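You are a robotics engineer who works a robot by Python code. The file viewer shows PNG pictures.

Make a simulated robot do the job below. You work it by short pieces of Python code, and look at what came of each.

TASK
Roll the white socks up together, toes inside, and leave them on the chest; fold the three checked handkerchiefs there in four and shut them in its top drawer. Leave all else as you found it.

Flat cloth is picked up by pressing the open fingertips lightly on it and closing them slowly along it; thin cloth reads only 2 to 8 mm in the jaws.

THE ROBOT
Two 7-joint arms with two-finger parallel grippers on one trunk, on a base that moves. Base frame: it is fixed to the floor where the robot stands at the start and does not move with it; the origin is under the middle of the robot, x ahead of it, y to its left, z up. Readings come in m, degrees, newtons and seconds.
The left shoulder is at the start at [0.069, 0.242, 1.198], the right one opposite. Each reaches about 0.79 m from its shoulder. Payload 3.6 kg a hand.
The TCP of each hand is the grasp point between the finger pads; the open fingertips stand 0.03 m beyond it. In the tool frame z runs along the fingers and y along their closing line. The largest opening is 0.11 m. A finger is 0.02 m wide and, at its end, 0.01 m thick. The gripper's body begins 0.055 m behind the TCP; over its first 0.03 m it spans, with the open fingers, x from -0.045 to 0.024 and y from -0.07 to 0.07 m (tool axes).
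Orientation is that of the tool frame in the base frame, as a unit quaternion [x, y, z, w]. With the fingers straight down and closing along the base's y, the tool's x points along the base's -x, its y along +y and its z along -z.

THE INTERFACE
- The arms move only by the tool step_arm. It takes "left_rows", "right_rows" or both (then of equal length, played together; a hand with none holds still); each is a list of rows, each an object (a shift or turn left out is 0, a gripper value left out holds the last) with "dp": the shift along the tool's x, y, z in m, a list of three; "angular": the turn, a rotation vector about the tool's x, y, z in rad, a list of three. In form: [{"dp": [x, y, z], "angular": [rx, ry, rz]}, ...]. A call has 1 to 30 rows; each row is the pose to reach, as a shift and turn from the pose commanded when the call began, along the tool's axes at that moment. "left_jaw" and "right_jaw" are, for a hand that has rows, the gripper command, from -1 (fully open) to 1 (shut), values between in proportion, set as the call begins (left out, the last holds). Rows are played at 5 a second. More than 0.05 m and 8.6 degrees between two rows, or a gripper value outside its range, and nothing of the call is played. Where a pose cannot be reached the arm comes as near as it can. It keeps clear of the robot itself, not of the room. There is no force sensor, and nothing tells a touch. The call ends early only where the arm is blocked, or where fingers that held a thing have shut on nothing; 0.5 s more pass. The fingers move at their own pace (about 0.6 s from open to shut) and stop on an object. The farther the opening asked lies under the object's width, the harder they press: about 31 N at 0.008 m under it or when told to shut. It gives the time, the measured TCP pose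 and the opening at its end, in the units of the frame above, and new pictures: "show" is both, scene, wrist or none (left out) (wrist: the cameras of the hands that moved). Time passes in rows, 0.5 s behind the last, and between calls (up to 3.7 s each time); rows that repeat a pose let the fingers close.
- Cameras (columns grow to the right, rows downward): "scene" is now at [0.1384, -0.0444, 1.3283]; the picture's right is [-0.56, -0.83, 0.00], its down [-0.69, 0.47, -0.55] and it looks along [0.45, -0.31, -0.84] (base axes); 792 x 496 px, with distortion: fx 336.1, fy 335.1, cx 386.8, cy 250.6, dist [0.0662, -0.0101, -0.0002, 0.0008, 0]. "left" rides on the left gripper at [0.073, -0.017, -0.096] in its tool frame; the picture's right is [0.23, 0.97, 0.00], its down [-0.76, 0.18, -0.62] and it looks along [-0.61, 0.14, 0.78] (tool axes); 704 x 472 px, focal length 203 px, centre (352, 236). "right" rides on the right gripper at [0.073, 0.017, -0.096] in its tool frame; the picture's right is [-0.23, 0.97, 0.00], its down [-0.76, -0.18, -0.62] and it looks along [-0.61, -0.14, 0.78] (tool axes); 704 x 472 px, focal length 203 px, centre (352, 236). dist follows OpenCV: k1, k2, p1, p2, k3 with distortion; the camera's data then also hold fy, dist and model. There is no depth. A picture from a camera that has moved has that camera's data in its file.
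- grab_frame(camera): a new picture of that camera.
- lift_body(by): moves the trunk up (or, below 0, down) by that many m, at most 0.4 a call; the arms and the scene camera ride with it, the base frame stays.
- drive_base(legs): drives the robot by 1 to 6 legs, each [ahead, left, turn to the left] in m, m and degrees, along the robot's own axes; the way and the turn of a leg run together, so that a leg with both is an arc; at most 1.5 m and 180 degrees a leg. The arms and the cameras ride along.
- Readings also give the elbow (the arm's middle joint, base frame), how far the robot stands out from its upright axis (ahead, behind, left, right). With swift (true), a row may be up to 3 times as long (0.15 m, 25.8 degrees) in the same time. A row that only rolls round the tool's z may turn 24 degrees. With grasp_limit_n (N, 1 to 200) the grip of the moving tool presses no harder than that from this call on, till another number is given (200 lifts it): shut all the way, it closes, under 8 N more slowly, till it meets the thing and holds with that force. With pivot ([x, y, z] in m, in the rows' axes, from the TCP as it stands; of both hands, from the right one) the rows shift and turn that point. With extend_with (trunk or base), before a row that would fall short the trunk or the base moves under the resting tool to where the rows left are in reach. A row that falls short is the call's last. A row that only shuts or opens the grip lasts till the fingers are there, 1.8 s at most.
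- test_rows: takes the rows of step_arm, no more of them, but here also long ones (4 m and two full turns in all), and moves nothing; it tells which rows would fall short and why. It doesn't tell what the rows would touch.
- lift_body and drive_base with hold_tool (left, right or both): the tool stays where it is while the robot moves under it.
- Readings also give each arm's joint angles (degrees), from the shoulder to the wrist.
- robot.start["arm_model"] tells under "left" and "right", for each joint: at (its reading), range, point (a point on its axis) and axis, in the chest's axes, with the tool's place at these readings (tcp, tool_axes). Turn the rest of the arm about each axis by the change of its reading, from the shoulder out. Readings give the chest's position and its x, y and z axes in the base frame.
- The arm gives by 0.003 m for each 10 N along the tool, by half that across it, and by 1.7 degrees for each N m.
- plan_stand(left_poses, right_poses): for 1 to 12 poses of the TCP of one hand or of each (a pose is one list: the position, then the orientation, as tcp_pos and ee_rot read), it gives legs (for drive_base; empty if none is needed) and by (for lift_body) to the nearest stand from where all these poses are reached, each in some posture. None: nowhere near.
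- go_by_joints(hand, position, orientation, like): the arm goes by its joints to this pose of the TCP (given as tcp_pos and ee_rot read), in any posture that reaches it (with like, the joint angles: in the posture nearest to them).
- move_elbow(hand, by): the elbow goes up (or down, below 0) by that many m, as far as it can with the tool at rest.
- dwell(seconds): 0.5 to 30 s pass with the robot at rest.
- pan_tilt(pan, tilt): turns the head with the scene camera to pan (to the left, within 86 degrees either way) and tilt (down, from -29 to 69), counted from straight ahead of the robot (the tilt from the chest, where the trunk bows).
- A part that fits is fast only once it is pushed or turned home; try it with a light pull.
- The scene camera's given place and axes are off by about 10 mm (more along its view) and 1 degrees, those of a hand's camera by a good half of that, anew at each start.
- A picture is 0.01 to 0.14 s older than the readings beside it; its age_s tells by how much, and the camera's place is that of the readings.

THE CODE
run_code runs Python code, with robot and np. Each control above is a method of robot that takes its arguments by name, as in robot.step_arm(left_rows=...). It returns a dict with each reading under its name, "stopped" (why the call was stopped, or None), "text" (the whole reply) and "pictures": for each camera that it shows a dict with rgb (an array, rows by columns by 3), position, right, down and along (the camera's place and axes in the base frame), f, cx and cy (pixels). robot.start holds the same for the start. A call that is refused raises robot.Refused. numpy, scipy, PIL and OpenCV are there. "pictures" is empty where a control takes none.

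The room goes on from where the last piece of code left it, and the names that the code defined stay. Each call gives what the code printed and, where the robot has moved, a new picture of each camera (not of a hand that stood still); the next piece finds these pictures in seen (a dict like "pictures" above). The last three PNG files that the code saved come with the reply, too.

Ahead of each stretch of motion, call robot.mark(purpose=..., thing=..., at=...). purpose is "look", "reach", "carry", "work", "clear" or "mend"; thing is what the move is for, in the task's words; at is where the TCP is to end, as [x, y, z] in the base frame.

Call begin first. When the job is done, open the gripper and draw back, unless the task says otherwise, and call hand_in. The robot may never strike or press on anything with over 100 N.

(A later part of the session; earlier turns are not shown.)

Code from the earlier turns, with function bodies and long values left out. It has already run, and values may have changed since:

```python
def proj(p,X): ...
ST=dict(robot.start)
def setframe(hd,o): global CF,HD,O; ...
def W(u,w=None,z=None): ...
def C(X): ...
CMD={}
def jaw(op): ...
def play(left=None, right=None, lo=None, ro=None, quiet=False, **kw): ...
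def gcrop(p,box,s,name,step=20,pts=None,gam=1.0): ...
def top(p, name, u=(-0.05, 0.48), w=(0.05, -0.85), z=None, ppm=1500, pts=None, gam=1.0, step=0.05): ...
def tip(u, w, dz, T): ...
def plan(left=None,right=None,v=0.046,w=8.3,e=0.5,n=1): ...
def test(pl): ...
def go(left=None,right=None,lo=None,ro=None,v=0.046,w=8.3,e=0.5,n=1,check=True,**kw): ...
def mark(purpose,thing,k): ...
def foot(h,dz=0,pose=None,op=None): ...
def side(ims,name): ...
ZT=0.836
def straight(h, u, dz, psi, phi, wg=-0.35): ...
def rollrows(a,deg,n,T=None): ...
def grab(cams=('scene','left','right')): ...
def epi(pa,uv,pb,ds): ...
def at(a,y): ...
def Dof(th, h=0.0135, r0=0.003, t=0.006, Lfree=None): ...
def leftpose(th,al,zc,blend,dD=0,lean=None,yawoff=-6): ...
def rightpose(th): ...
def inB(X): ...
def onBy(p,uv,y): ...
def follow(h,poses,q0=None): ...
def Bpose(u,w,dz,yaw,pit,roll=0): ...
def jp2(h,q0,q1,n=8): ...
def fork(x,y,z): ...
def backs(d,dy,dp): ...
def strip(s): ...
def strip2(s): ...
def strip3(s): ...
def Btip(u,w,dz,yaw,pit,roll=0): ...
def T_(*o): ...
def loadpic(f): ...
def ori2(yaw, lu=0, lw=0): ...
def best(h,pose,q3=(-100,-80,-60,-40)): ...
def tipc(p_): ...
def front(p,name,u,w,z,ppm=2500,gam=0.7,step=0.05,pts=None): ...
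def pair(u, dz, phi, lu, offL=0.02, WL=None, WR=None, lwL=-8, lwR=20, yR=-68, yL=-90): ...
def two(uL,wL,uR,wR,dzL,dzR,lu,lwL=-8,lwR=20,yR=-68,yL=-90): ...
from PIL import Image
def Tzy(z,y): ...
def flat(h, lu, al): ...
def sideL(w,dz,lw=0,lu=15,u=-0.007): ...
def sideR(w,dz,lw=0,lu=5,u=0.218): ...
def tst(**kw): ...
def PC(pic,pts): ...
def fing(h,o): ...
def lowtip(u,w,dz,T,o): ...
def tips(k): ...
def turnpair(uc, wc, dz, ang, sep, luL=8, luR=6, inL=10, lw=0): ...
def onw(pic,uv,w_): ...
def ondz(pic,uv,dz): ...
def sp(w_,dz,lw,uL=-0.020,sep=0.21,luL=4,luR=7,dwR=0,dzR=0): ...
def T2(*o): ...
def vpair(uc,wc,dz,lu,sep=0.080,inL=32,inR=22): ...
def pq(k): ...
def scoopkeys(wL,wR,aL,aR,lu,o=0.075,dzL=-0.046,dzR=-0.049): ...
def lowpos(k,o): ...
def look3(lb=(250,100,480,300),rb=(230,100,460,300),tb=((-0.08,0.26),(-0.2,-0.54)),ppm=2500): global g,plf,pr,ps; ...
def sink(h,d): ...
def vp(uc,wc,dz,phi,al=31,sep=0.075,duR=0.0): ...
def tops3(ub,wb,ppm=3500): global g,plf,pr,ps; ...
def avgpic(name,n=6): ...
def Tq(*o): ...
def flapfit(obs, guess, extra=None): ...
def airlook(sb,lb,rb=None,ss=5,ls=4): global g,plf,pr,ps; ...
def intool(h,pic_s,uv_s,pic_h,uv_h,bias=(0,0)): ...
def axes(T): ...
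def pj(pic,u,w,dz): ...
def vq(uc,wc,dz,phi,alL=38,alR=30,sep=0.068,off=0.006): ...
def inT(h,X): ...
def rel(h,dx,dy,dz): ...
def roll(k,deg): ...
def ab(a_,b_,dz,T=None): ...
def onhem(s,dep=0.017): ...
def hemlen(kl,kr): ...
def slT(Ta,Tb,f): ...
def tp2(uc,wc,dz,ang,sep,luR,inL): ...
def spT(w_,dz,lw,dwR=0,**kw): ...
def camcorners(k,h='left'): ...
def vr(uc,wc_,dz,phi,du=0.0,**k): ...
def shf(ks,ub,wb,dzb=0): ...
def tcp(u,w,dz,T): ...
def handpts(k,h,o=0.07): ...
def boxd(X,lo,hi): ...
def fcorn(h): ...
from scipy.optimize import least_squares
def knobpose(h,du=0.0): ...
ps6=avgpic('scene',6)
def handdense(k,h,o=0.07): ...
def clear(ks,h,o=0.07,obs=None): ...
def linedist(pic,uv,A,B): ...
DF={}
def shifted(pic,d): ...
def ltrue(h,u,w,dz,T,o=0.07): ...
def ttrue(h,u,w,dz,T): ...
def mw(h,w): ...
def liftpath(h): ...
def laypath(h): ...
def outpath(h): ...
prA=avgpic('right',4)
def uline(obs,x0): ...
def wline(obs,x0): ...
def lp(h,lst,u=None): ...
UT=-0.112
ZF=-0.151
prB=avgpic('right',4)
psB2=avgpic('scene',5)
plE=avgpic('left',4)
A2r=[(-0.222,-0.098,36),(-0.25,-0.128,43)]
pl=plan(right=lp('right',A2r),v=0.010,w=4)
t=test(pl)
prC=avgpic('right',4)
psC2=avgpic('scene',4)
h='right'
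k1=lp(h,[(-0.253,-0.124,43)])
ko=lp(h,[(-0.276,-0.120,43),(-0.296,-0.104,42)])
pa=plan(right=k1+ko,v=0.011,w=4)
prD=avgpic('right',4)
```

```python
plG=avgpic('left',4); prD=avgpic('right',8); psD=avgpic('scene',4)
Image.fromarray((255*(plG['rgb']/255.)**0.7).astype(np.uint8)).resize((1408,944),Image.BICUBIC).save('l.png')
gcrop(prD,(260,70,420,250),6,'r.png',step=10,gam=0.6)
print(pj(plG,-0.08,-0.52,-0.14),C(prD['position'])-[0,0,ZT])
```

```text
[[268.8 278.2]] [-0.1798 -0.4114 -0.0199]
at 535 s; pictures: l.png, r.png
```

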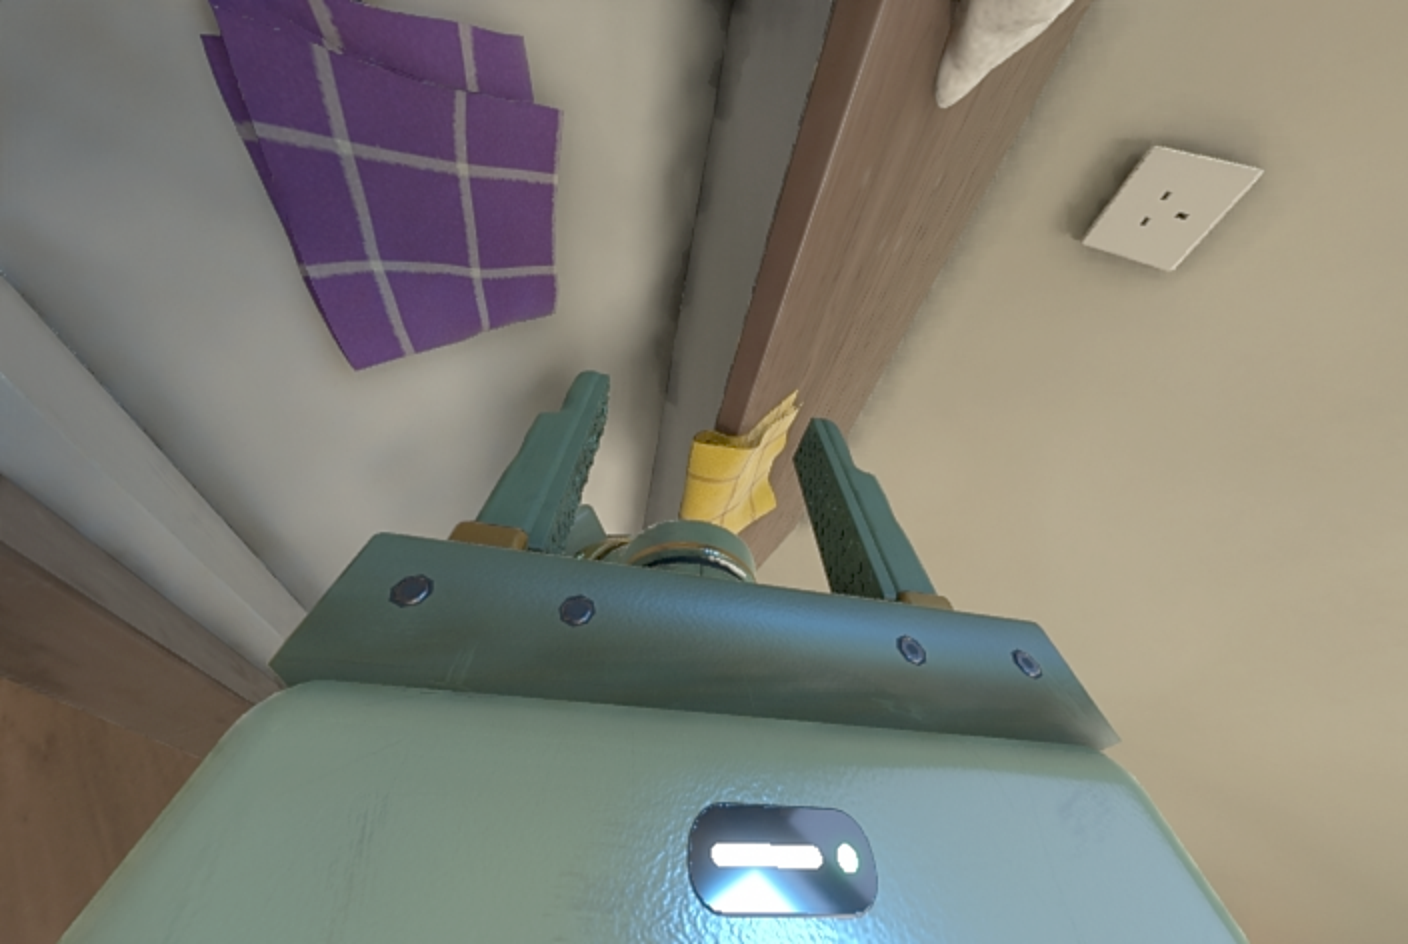

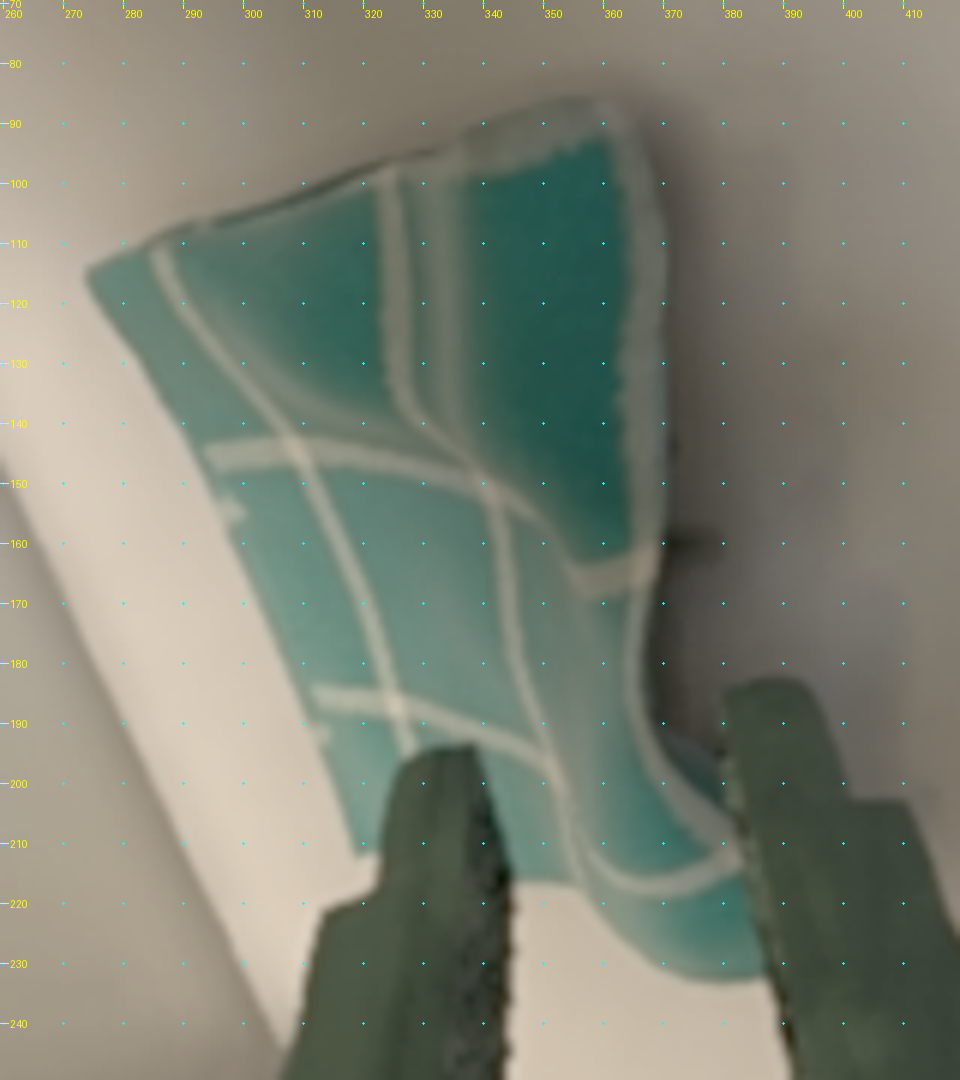

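```python
h='right'
kwr=[tip(-0.115,-0.51,-0.04,flat(h,30,-80)),tip(-0.118,-0.58,0.02,flat(h,28,-42)),tip(-0.13,-0.655,0.04,flat(h,45,3))]
for al in (0,4,8,12):
    FY=flat('left',70,al)
    ky=[tip(-0.10,-0.31,0.03,slT(CMD['left'][1],FY,0.6)),lowtip(-0.08,-0.388,-0.035,FY,0.07)]
    pr=plan(right=kwr,v=0.03,w=8)['right']; py=plan(left=ky,v=0.025,w=6)['left']
    lag=7; L=[CMD['left']]*lag+py; Rr=pr+[pr[-1]]*max(0,len(L)-len(pr)); L=L+[L[-1]]*(len(Rr)-len(L))
    ext=[lowtip(-0.005,-0.388,-0.04,FY,0.07),lowtip(-0.005,-0.388,-0.002,FY,0.07)]
    print(al,len(L),test({'left':L+ext,'right':Rr+[Rr[-1]]*2})[:250])
print(clear(py,'left',0.07),clear(pr,'right',0.026))
print('yellow',min(boxd(handdense(k,'right',0.026),(-0.042,-0.455,-0.027),(0.1,-0.315,0.02)) for k in pr),min(boxd(handdense(k,'left',0.07),(-0.042,-0.455,-0.027),(0.1,-0.315,0.02)) for k in py))
```

```text
0 16 every row is in reach
4 16 every row is in reach
8 16 every row is in reach
12 16 every row is in reach
{'panel': (0.025, 6), 'wl': (0.146, 0), 'wr': (0.325, 8), 'slab': (0.063, 8), 'floor': (0.106, 8)} {'panel': (0.032, 0), 'wl': (0.269, 0), 'wr': (0.096, 15), 'slab': (0.069, 0), 'floor': (0.05, 0)}
yellow 0.02618839625060718 0.01650733080680434
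at 535 s; pictures: scene
```

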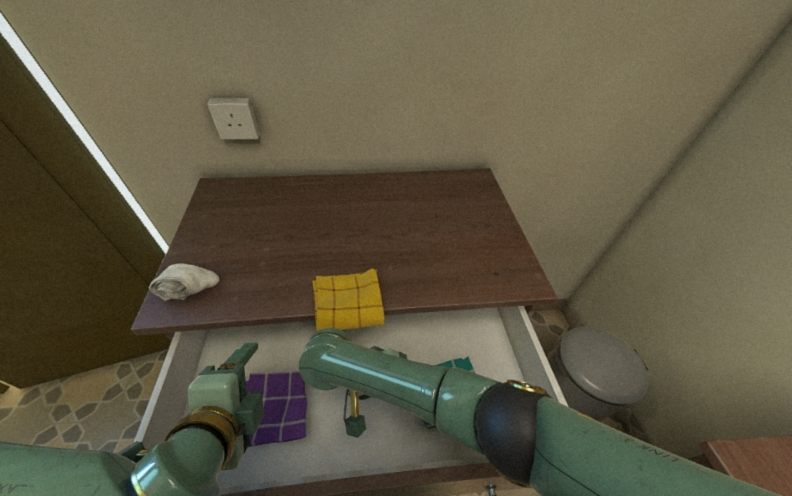

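```python
mark('clear','teal handkerchief',kwr[-1])
r=play(right=pr)
prE=avgpic('right',6); psE=avgpic('scene',8)
Image.fromarray((255*(prE['rgb']/255.)**0.7).astype(np.uint8)).resize((1408,944),Image.BICUBIC).save('r.png')
top(psE,'t.png',(-0.22,0.0),(-0.44,-0.70),ZT+ZF+0.01,4000,gam=0.6,step=0.02)
top(prE,'t2.png',(-0.22,0.0),(-0.44,-0.70),ZT+ZF+0.01,4000,gam=0.6,step=0.02)
```

```text
right err [-0.0002  0.0004 -0.0003] deg 0.3
right C [-0.1514 -0.6557  0.8969] z [ 0.71  0.04 -0.71] y [-0.71 -0.04 -0.71] open 0.0256 q [ 48  68 -99 137  11 -80  28]
t 538.6 chest [-0.0347, -0.3173, 1.2597]
at 539 s; pictures: scene, right, r.png, t.png, t2.png
```

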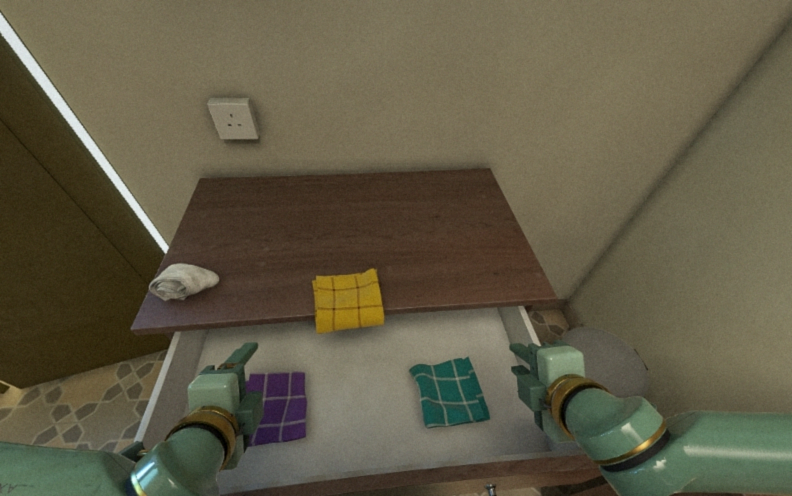

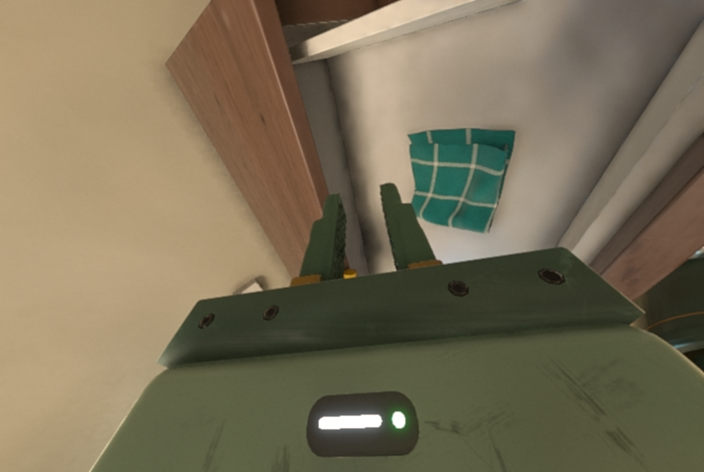

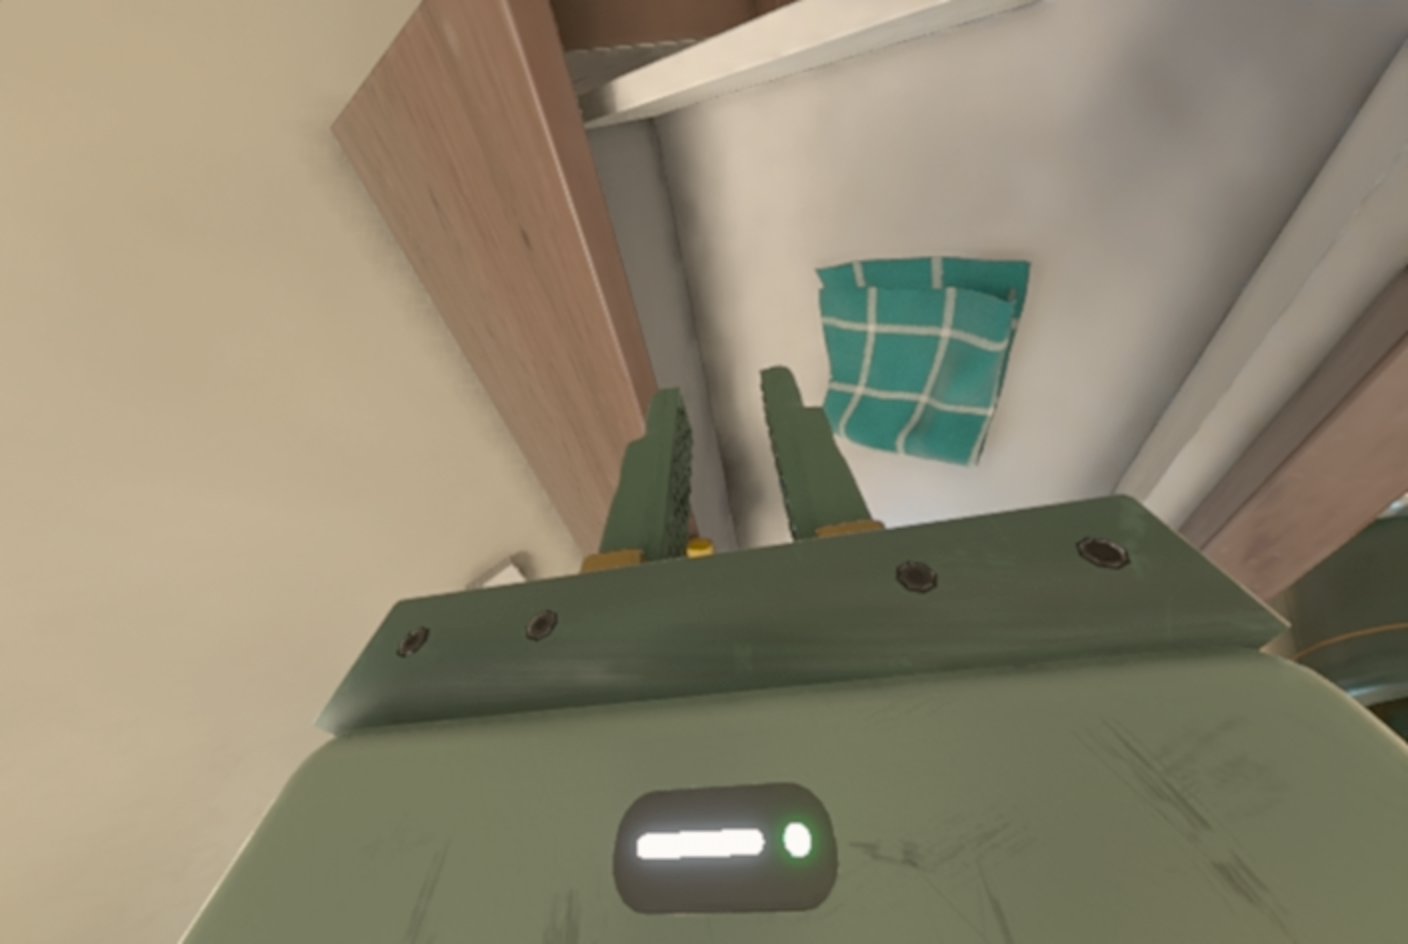

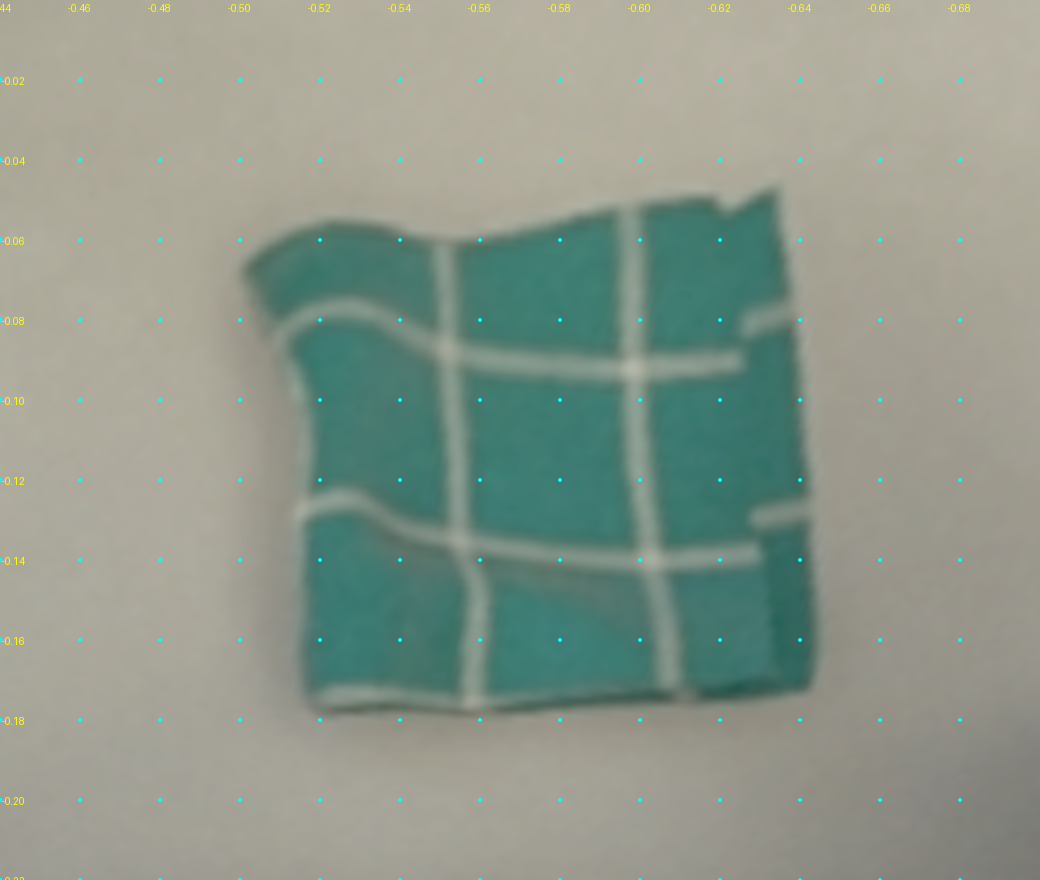

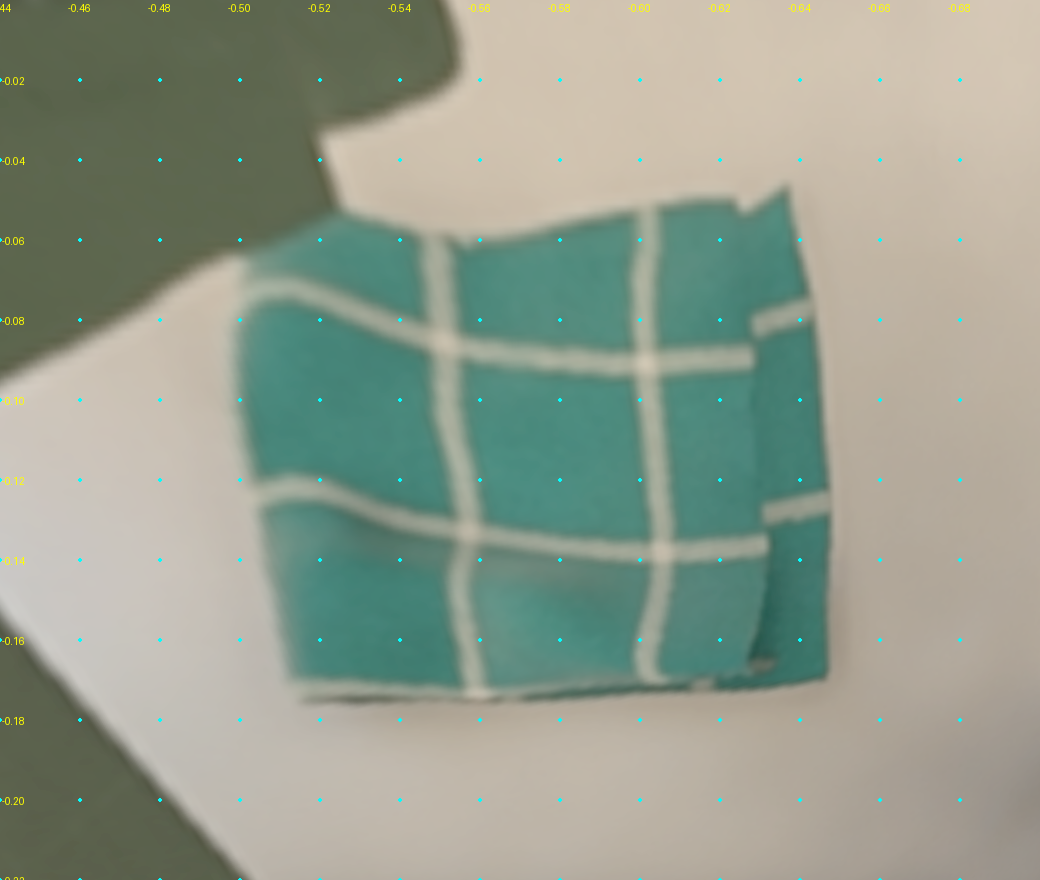

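```python
def X2(pa,a,pb,b,z=ZF+0.01):
    return Tq((pa,tuple(pj(pa,a[0],a[1],z)[0])),(pb,tuple(pj(pb,b[0],b[1],z)[0])))
for a,b in (((-0.087,-0.552),(-0.085,-0.551)),((-0.135,-0.555),(-0.133,-0.557)),((-0.092,-0.598),(-0.091,-0.602)),((-0.140,-0.603),(-0.138,-0.605)),((-0.077,-0.527),(-0.072,-0.512)),((-0.125,-0.526),(-0.122,-0.515)),((-0.174,-0.559),(-0.173,-0.559)),((-0.171,-0.608),(-0.168,-0.602))):
    X,res=X2(psE,a,prE,b); print(X,'h',round(X[2]-ZF,3),res)
print('from prD',Tq((prD,(364,218)),(psE,tuple(pj(psE,-0.077,-0.527,ZF+0.01)[0]))),Tq((prD,(367,164)),(psE,tuple(pj(psE,-0.129,-0.516,ZF+0.01)[0]))),Tq((prD,(382,211)),(psE,tuple(pj(psE,-0.085,-0.510,ZF+0.01)[0]))))
print('floor ref',Tq((prD,(351,197)),(psE,tuple(pj(psE,-0.087,-0.552,ZF+0.01)[0]))),Tq((prD,(324,187)),(psE,tuple(pj(psE,-0.092,-0.598,ZF+0.01)[0]))),Tq((prD,(366,185)),(psE,tuple(pj(psE,-0.105,-0.517,ZF+0.01)[0]))))
```

```text
[-0.087 -0.552 -0.14 ] h 0.011 [0.4 0.6]
[-0.133 -0.556 -0.143] h 0.008 [0.6 0.8]
[-0.089 -0.599 -0.146] h 0.005 [0.4 0.6]
[-0.138 -0.604 -0.144] h 0.007 [0.6 0.9]
[-0.082 -0.525 -0.126] h 0.025 [0.6 0.7]
[-0.127 -0.524 -0.13 ] h 0.021 [0.6 0.8]
[-0.173 -0.559 -0.141] h 0.01 [0.3 0.5]
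[-0.171 -0.606 -0.134] h 0.017 [1.  1.9]
from prD (array([-0.081, -0.523, -0.124]), array([2.7, 1.3])) (array([-0.129, -0.514, -0.131]), array([4.3, 1.7])) (array([-0.087, -0.508, -0.132]), array([2. , 0.9]))
floor ref (array([-0.086, -0.552, -0.14 ]), array([0.9, 0.5])) (array([-0.089, -0.598, -0.145]), array([1.6, 0.9])) (array([-0.11 , -0.515, -0.127]), array([0.6, 0.2]))
at 539 s; pictures: none, as the robot has not moved
```

```python
FY=flat('left',70,0)
ky=[tip(-0.10,-0.31,0.035,slT(CMD['left'][1],FY,0.6)),lowtip(-0.082,-0.388,-0.033,FY,0.07)]
pl=plan(left=ky,v=0.025,w=6); t=test(pl); print(t,clear(pl['left'],'left')); assert t.startswith('every row')
mark('reach','yellow handkerchief',lowtip(-0.006,-0.386,-0.003,FY,0.07))
r=play(pl['left'])
print(C(ST['left_elbow'])-[0,0,ZT])
plH=avgpic('left',4); psH=avgpic('scene',4); prH=avgpic('right',3)
gcrop(plH,(230,0,480,300),3.4,'l.png',step=20,gam=0.7)
gcrop(psH,(270,250,430,400),6,'s.png',step=10,gam=0.7,pts=list(proj(psH,fcorn('left'))))
```

```text
every row is in reach {'panel': (0.027, 7), 'wl': (0.149, 0), 'wr': (0.309, 8), 'slab': (0.067, 8), 'floor': (0.108, 8)}
left err [ 0.0008 -0.0006 -0.0008] deg 0.1
left C [-0.0974 -0.3886  0.8453] z [ 0.94  0.   -0.34] y [ 0.34 -0.    0.94] open 0.0699 q [  47   12 -110   95    8 -116   59]
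t 540.9 chest [-0.0347, -0.3174, 1.2595]
[-0.2403 -0.1229  0.184 ]
at 541 s; pictures: scene, left, l.png, s.png
```

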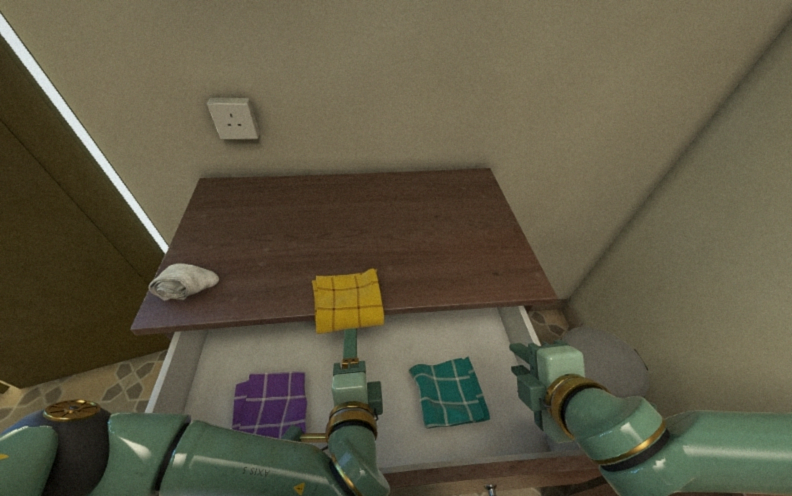

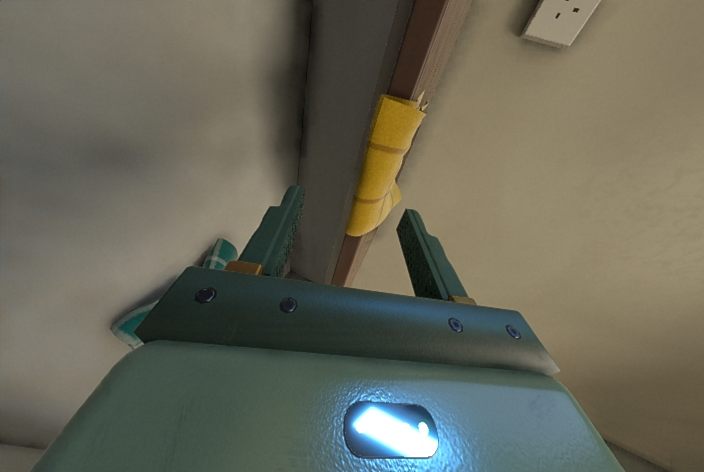

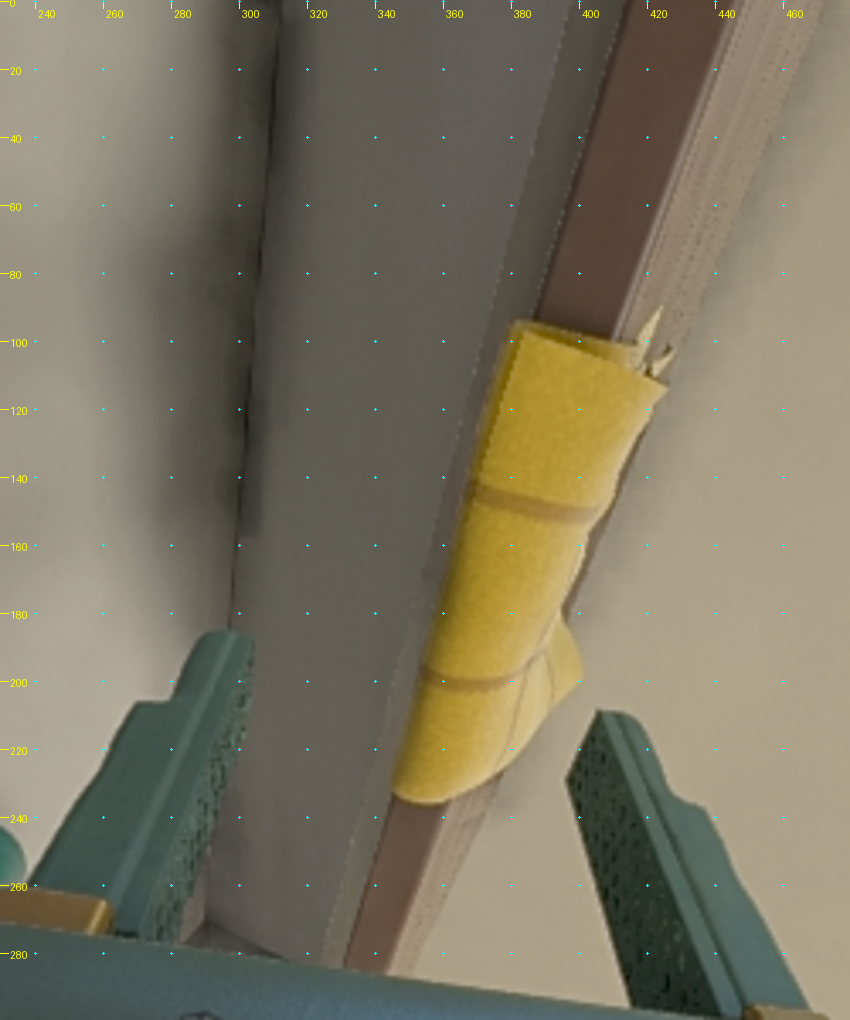

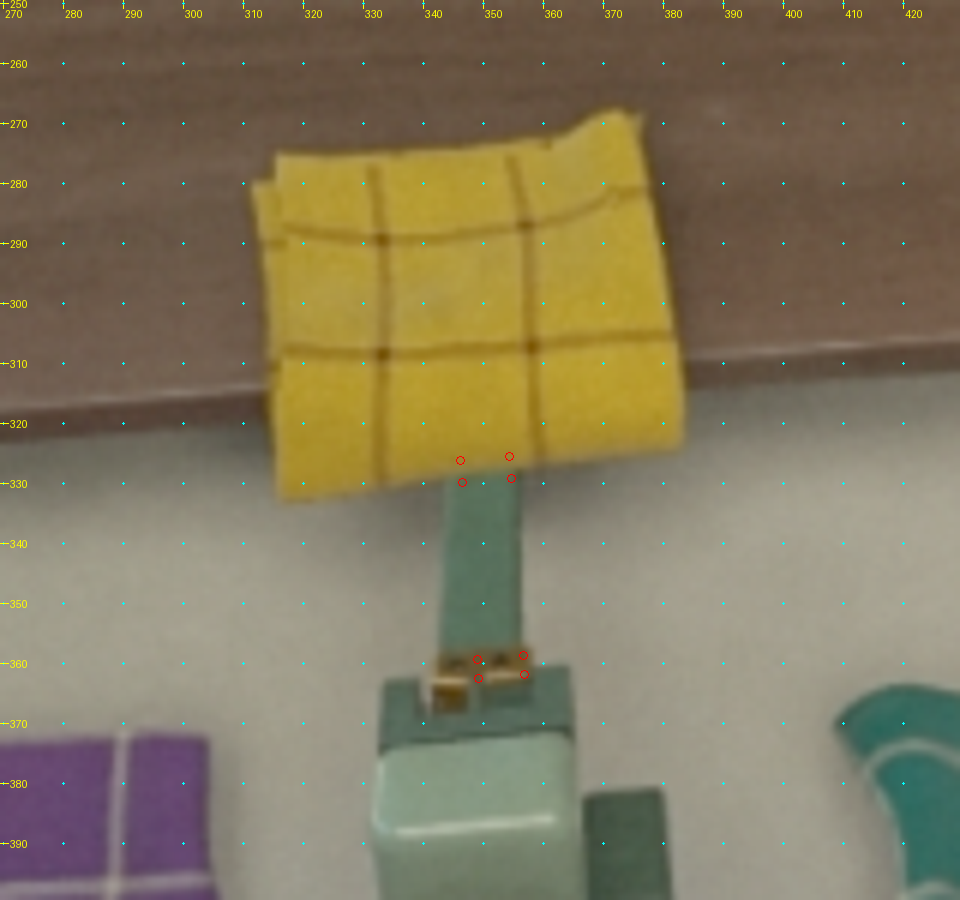

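```python
h='left'; pic=plH
te=[(446,0),(411,97),(360,236),(344,284)]; be=[(414,0),(388,92),(346,234),(331,283)]; sh=(-0.3,2.2)
F_=fcorn(h).mean(0); s0=proj(psH,F_).ravel(); wc=-0.386
def res(d):
    dw=CF@d
    a=[linedist(pic,uv,W(0,wc+0.05,ZT)-dw,W(0,wc-0.05,ZT)-dw) for uv in te]+[linedist(pic,uv,W(0,wc+0.05,ZT-0.021)-dw,W(0,wc-0.05,ZT-0.021)-dw) for uv in be]
    b=proj(psH,F_+dw).ravel()-s0-sh
    return np.r_[a,3*b]
s=least_squares(res,np.zeros(3)); DY=s.x; print(DY.round(4),s.fun.round(1))
pc=shifted(plH,DY)
print(Tq((pc,(373,145)),(psH,(333.5,330))),Tq((pc,(357,197)),(psH,(359.5,326))),Tq((pc,(383,96)),(psH,(316,332.5))))
front(pc,'l.png',-0.025,(-0.28,-0.50),(-0.05,0.05),ppm=5000,gam=0.6,step=0.01)
DF['left']=DY
wY=-0.386
ks=[ltrue(h,u,wY,z,FY) for u,z in ((-0.045,-0.043),(-0.012,-0.041),(-0.005,-0.026),(-0.006,-0.005))]
gY=ttrue(h,-0.001,wY,0.009,FY)
def yl(u,w,dz,lu,al): return tip(u,w,dz,flat('left',lu,al))
liftY=[yl(-0.012,-0.386,0.04,60,0),yl(-0.052,-0.39,0.072,43,-3),yl(-0.10,-0.41,0.062,22,-22),yl(UT,-0.45,0.03,4,-60),yl(UT,-0.478,-0.012,-12,-90)]
layY1=[yl(UT,-0.478,-0.033,-14,-90),yl(UT,-0.452,-0.048,-19,-90),yl(UT,-0.413,-0.069,-26,-90)]
layY2=[yl(UT,-0.378,-0.098,-33,-90),yl(UT,-0.350,-0.127,-39,-90)]
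outY=[yl(UT,-0.326,-0.117,-39,-90),yl(UT,-0.31,-0.095,-38,-90),yl(UT,-0.30,-0.02,-25,-90)]
for kk in (ks+[gY]+liftY,ks+[gY]+liftY+layY1+layY2+outY):
    pl=plan(left=kk,v=0.03,w=8); print(len(pl['left']),test(pl)[:400])
print(clear(pl['left'][-22:],h,0.026))
```

```text
[-0.0025  0.0008 -0.0038] [-1.1  0.7  4.2  3.9 -3.5 -2.4  1.1  2.8  0.   0.4]
(array([-0.03 , -0.353, -0.014]), array([2.3, 0.9])) (array([-0.024, -0.402, -0.017]), array([1.6, 0.8])) (array([-0.032, -0.321, -0.015]), array([2. , 0.6]))
25 every row is in reach
45 every row is in reach
{'panel': (0.024, 14), 'wl': (0.112, 15), 'wr': (0.238, 7), 'slab': (0.064, 14), 'floor': (0.009, 14)}
at 541 s; pictures: scene, l.png
```

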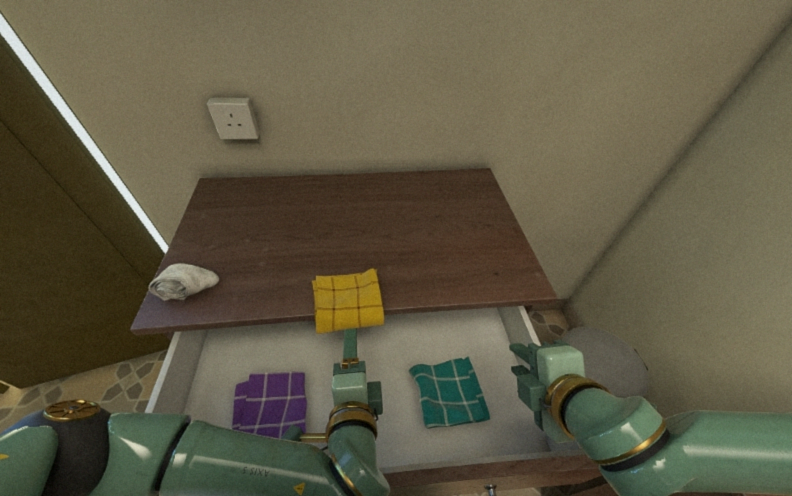

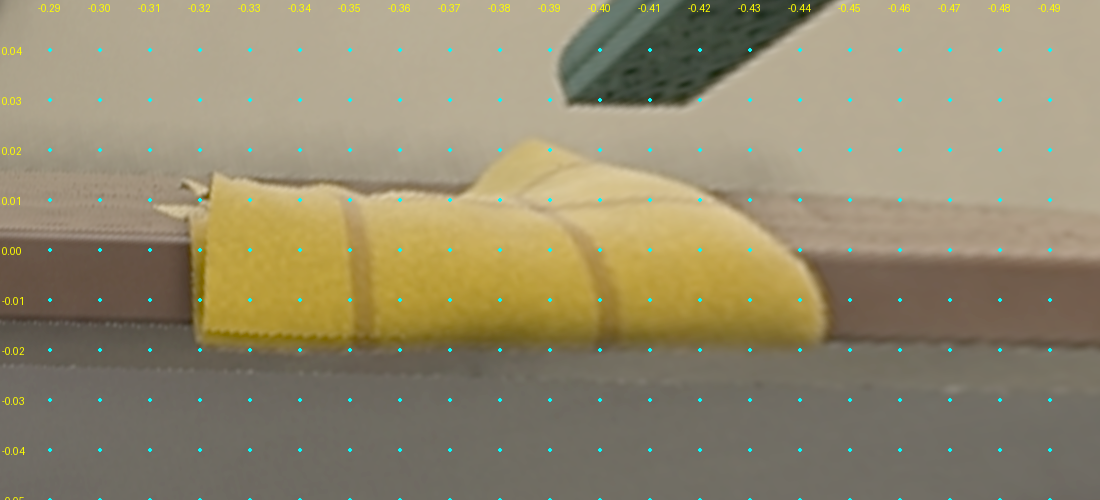

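```python
wY=-0.385
ks=[ltrue(h,u,wY,z,FY) for u,z in ((-0.045,-0.041),(-0.012,-0.040),(-0.003,-0.033),(-0.006,-0.022),(-0.010,-0.012),(-0.011,-0.003))]
pl=plan(left=ks,v=0.011); t=test(pl); print(len(pl['left']),t); assert t.startswith('every row')
print(clear([(p+CF@DF[h],T) for p,T in pl[h]],h))
r=play(pl['left'])
plI=avgpic('left',3); psI=avgpic('scene',3)
gcrop(plI,(230,0,480,300),3.4,'l.png',step=20,gam=0.7)
gcrop(psI,(270,250,430,400),6,'s.png',step=10,gam=0.7)
```

```text
14 every row is in reach
{'panel': (0.031, 0), 'wl': (0.228, 5), 'wr': (0.309, 0), 'slab': (0.006, 10), 'floor': (0.1, 4)}
left err [ 0.0004 -0.0005 -0.0004] deg 0.2
left C [-0.0243 -0.3863  0.8795] z [ 0.94  0.   -0.34] y [ 0.34 -0.    0.94] open 0.0699 q [  57   12 -108   93   13 -107   54]
t 544.1 chest [-0.0347, -0.3174, 1.2594]
at 544 s; pictures: scene, left, l.png, s.png
```

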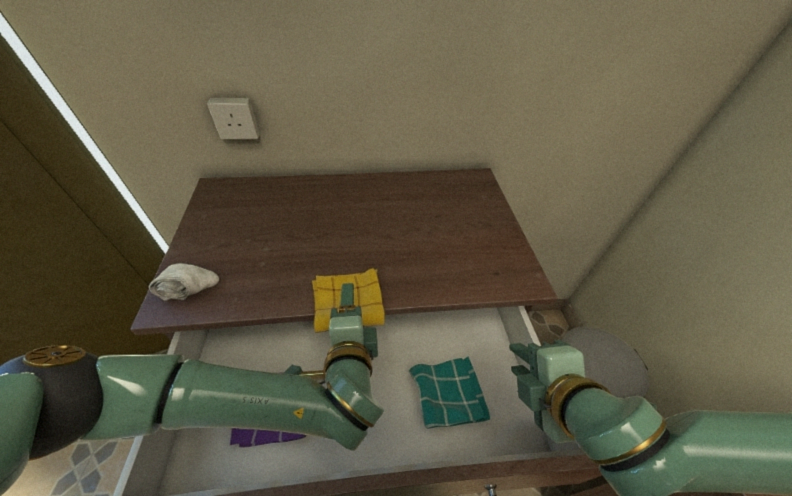

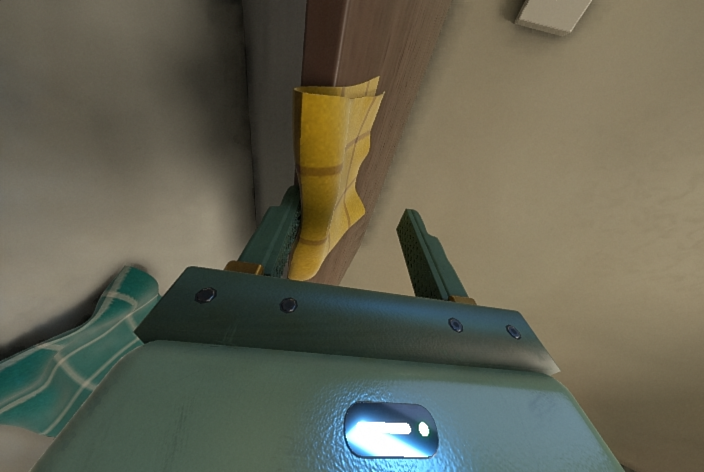

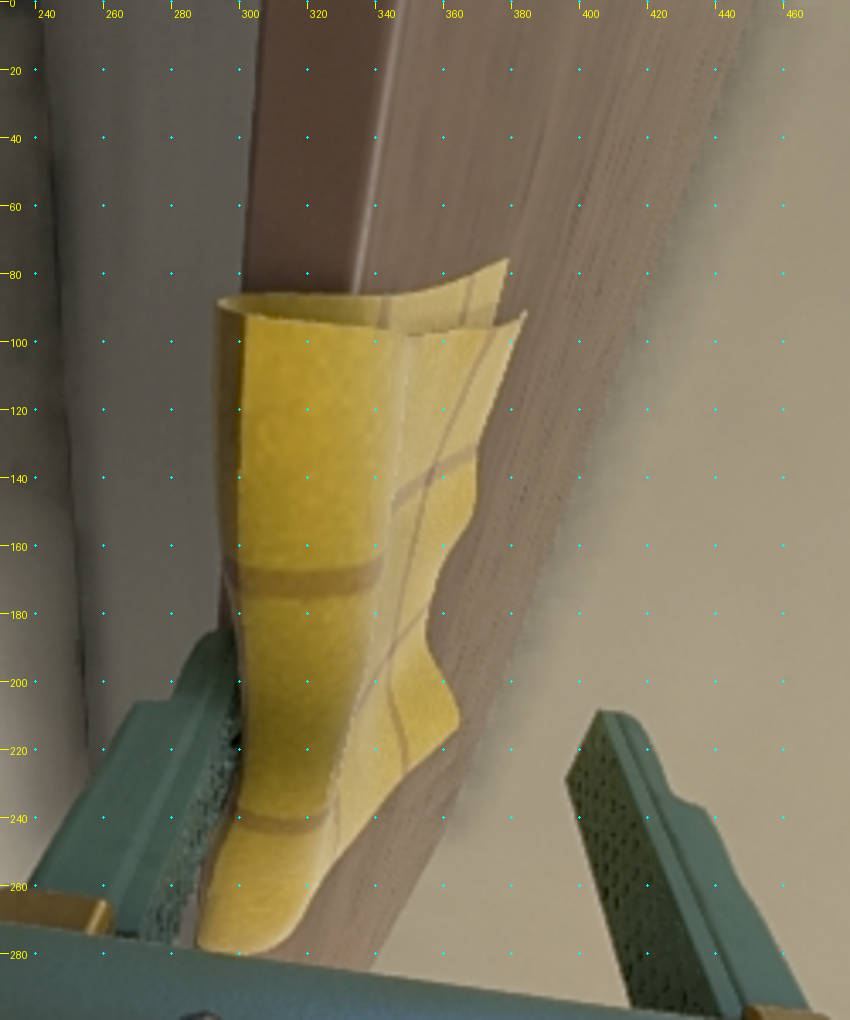

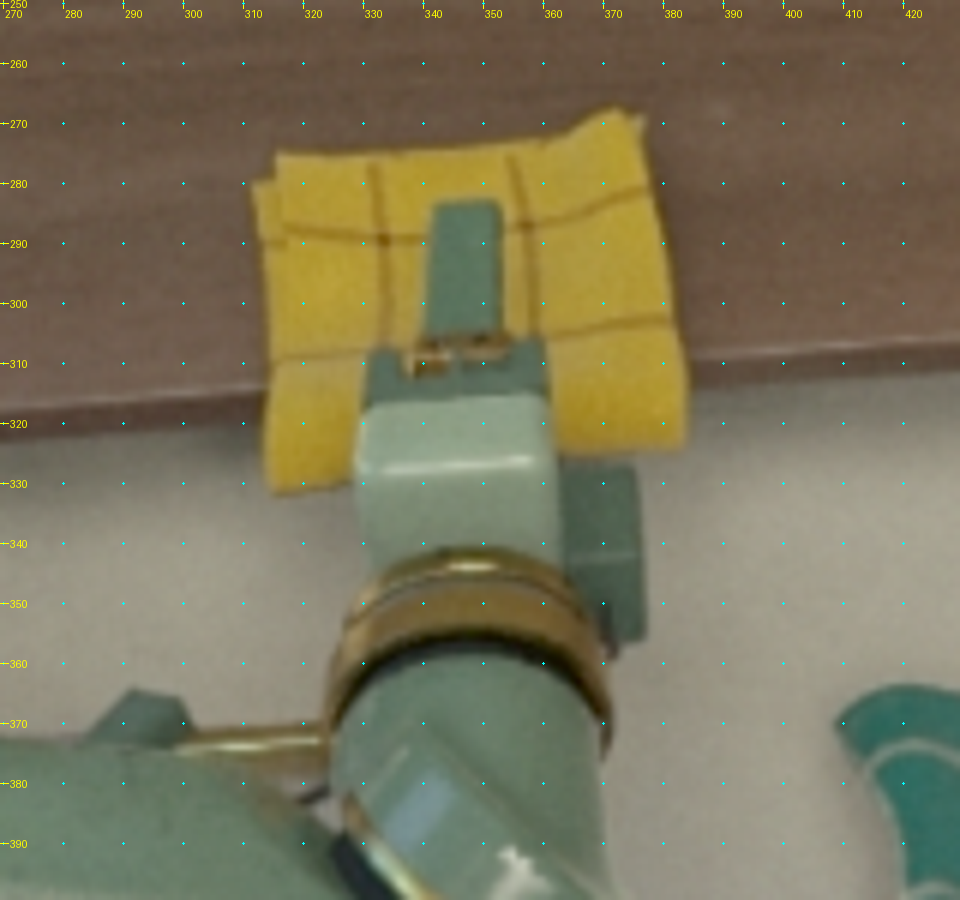

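```python
pl=plan(left=[sink('left',0.021)],v=0.006)
r=play(pl['left']+[pl['left'][-1]]*3,lo=0.0,grasp_limit_n=25)
plI=avgpic('left',3); psI=avgpic('scene',3)
gcrop(plI,(230,40,480,300),4,'l.png',step=20,gam=0.7)
gcrop(psI,(270,250,430,400),6,'s.png',step=10,gam=0.7)
pl=plan(left=liftY,v=0.018,w=6.5); print(len(pl['left']),test(pl),clear(pl['left'],'left',0.003))
```

```text
left err [ 0.0002 -0.0005 -0.001 ] deg 0.3
left C [-0.0317 -0.3863  0.8592] z [ 0.94  0.   -0.34] y [ 0.34 -0.    0.94] open 0.0083 q [  55   11 -109   90   11 -106   55]
t 546.1 chest [-0.0346, -0.3175, 1.2594]
26 every row is in reach {'panel': (0.087, 0), 'wl': (0.238, 0), 'wr': (0.244, 25), 'slab': (0.015, 0), 'floor': (0.136, 25)}
at 546 s; pictures: scene, left, l.png, s.png
```

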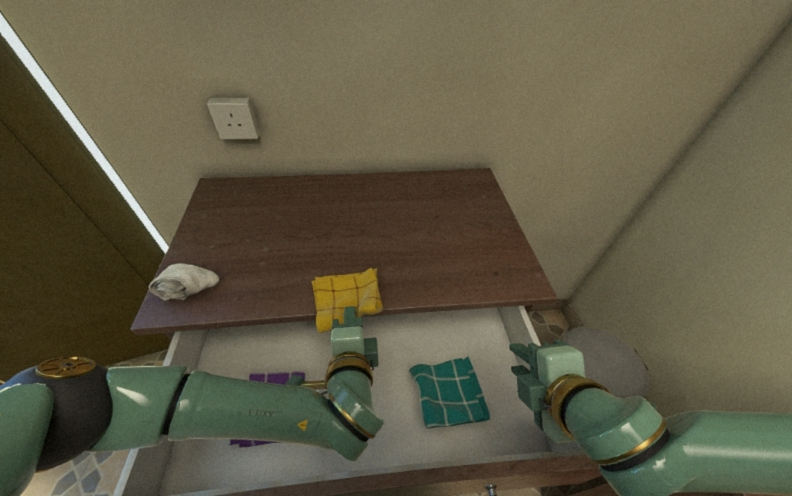

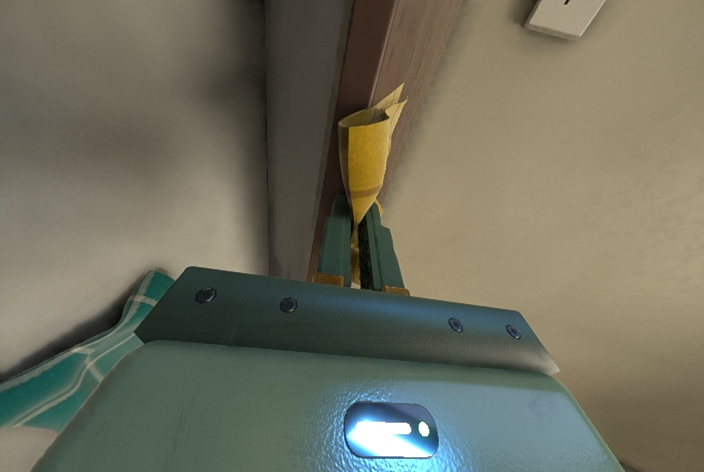

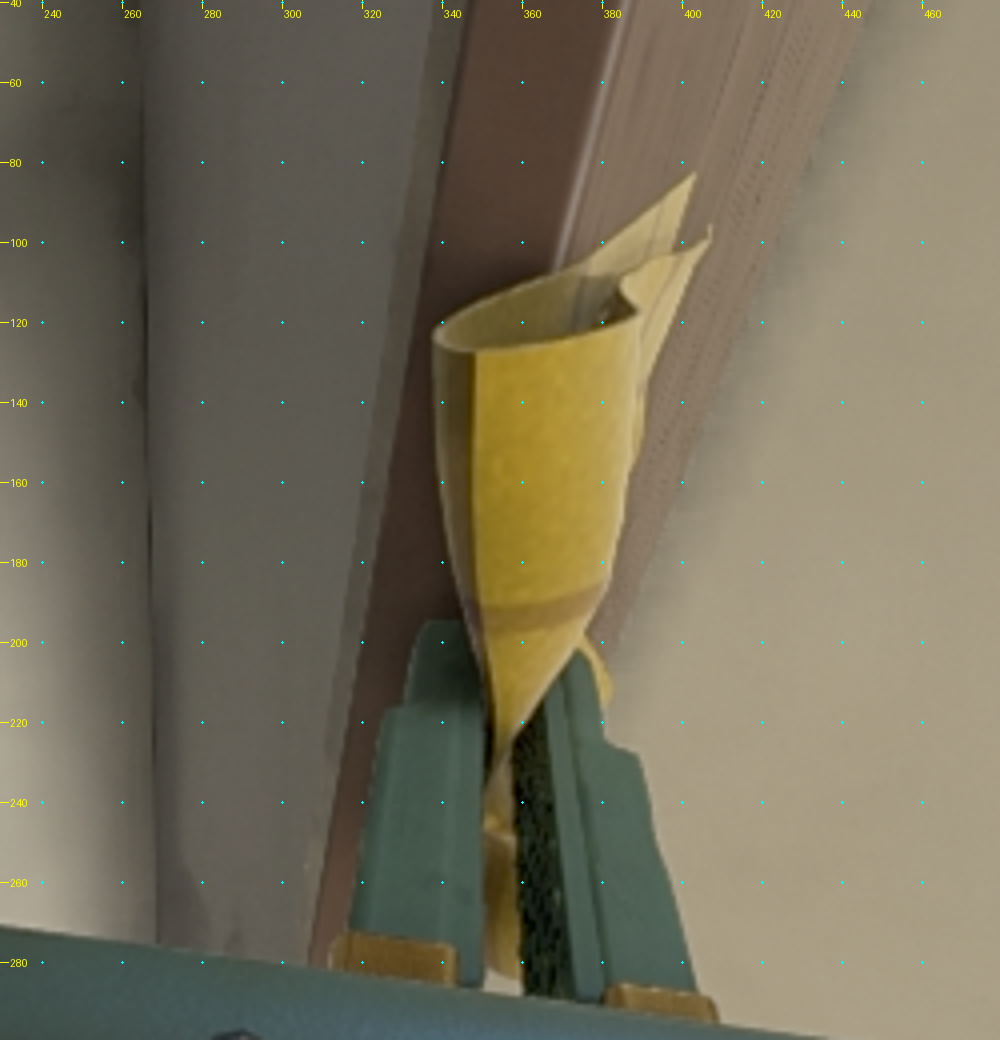

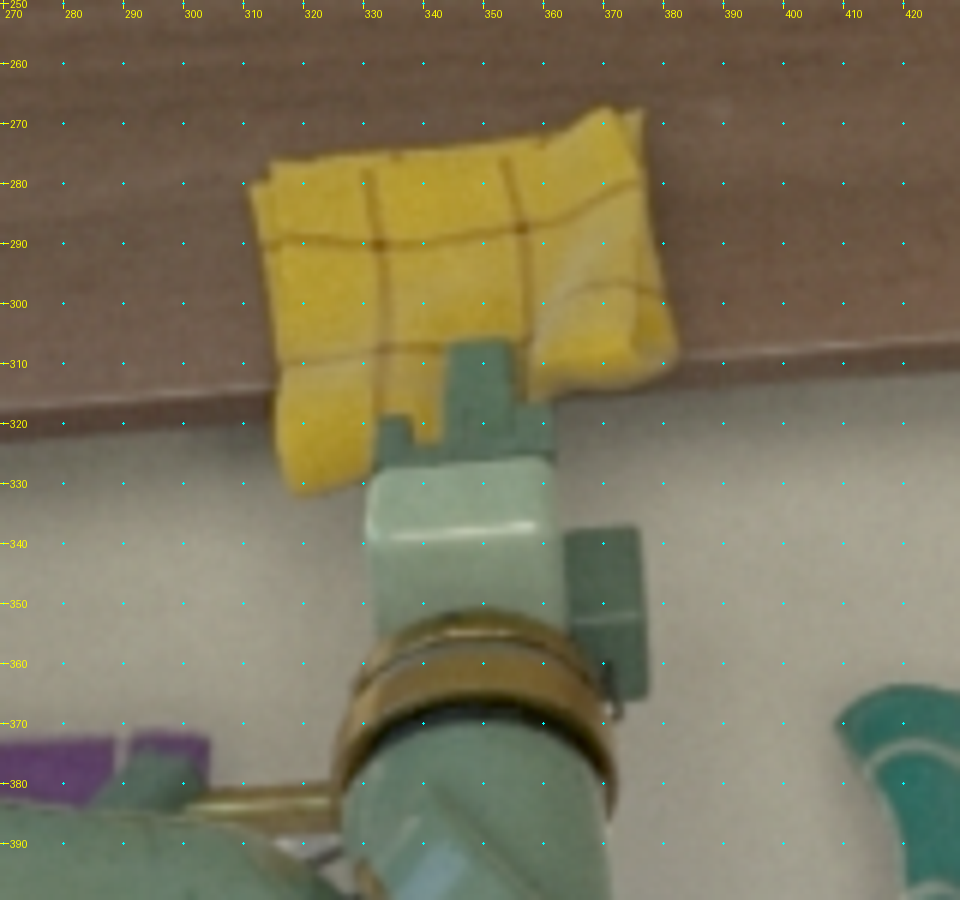

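```python
mark('carry','yellow handkerchief',layY2[-1])
r=play(pl['left'])
plJ=avgpic('left',4); psJ=avgpic('scene',4); prJ=avgpic('right',3)
gcrop(plJ,(150,0,570,320),3.2,'l.png',step=20,gam=0.55)
gcrop(psJ,(280,290,500,470),5,'s.png',step=10,gam=0.55)
```

```text
left err [ 0.0009 -0.0009 -0.0012] deg 0.2
left C [-0.1111 -0.4726  0.8521] z [ 0.   -0.2  -0.98] y [ 0.    0.98 -0.2 ] open 0.0025 q [  38    0  -60   85   70 -111   99]
t 551.9 chest [-0.0348, -0.3177, 1.2603]
at 552 s; pictures: scene, left, l.png, s.png
```

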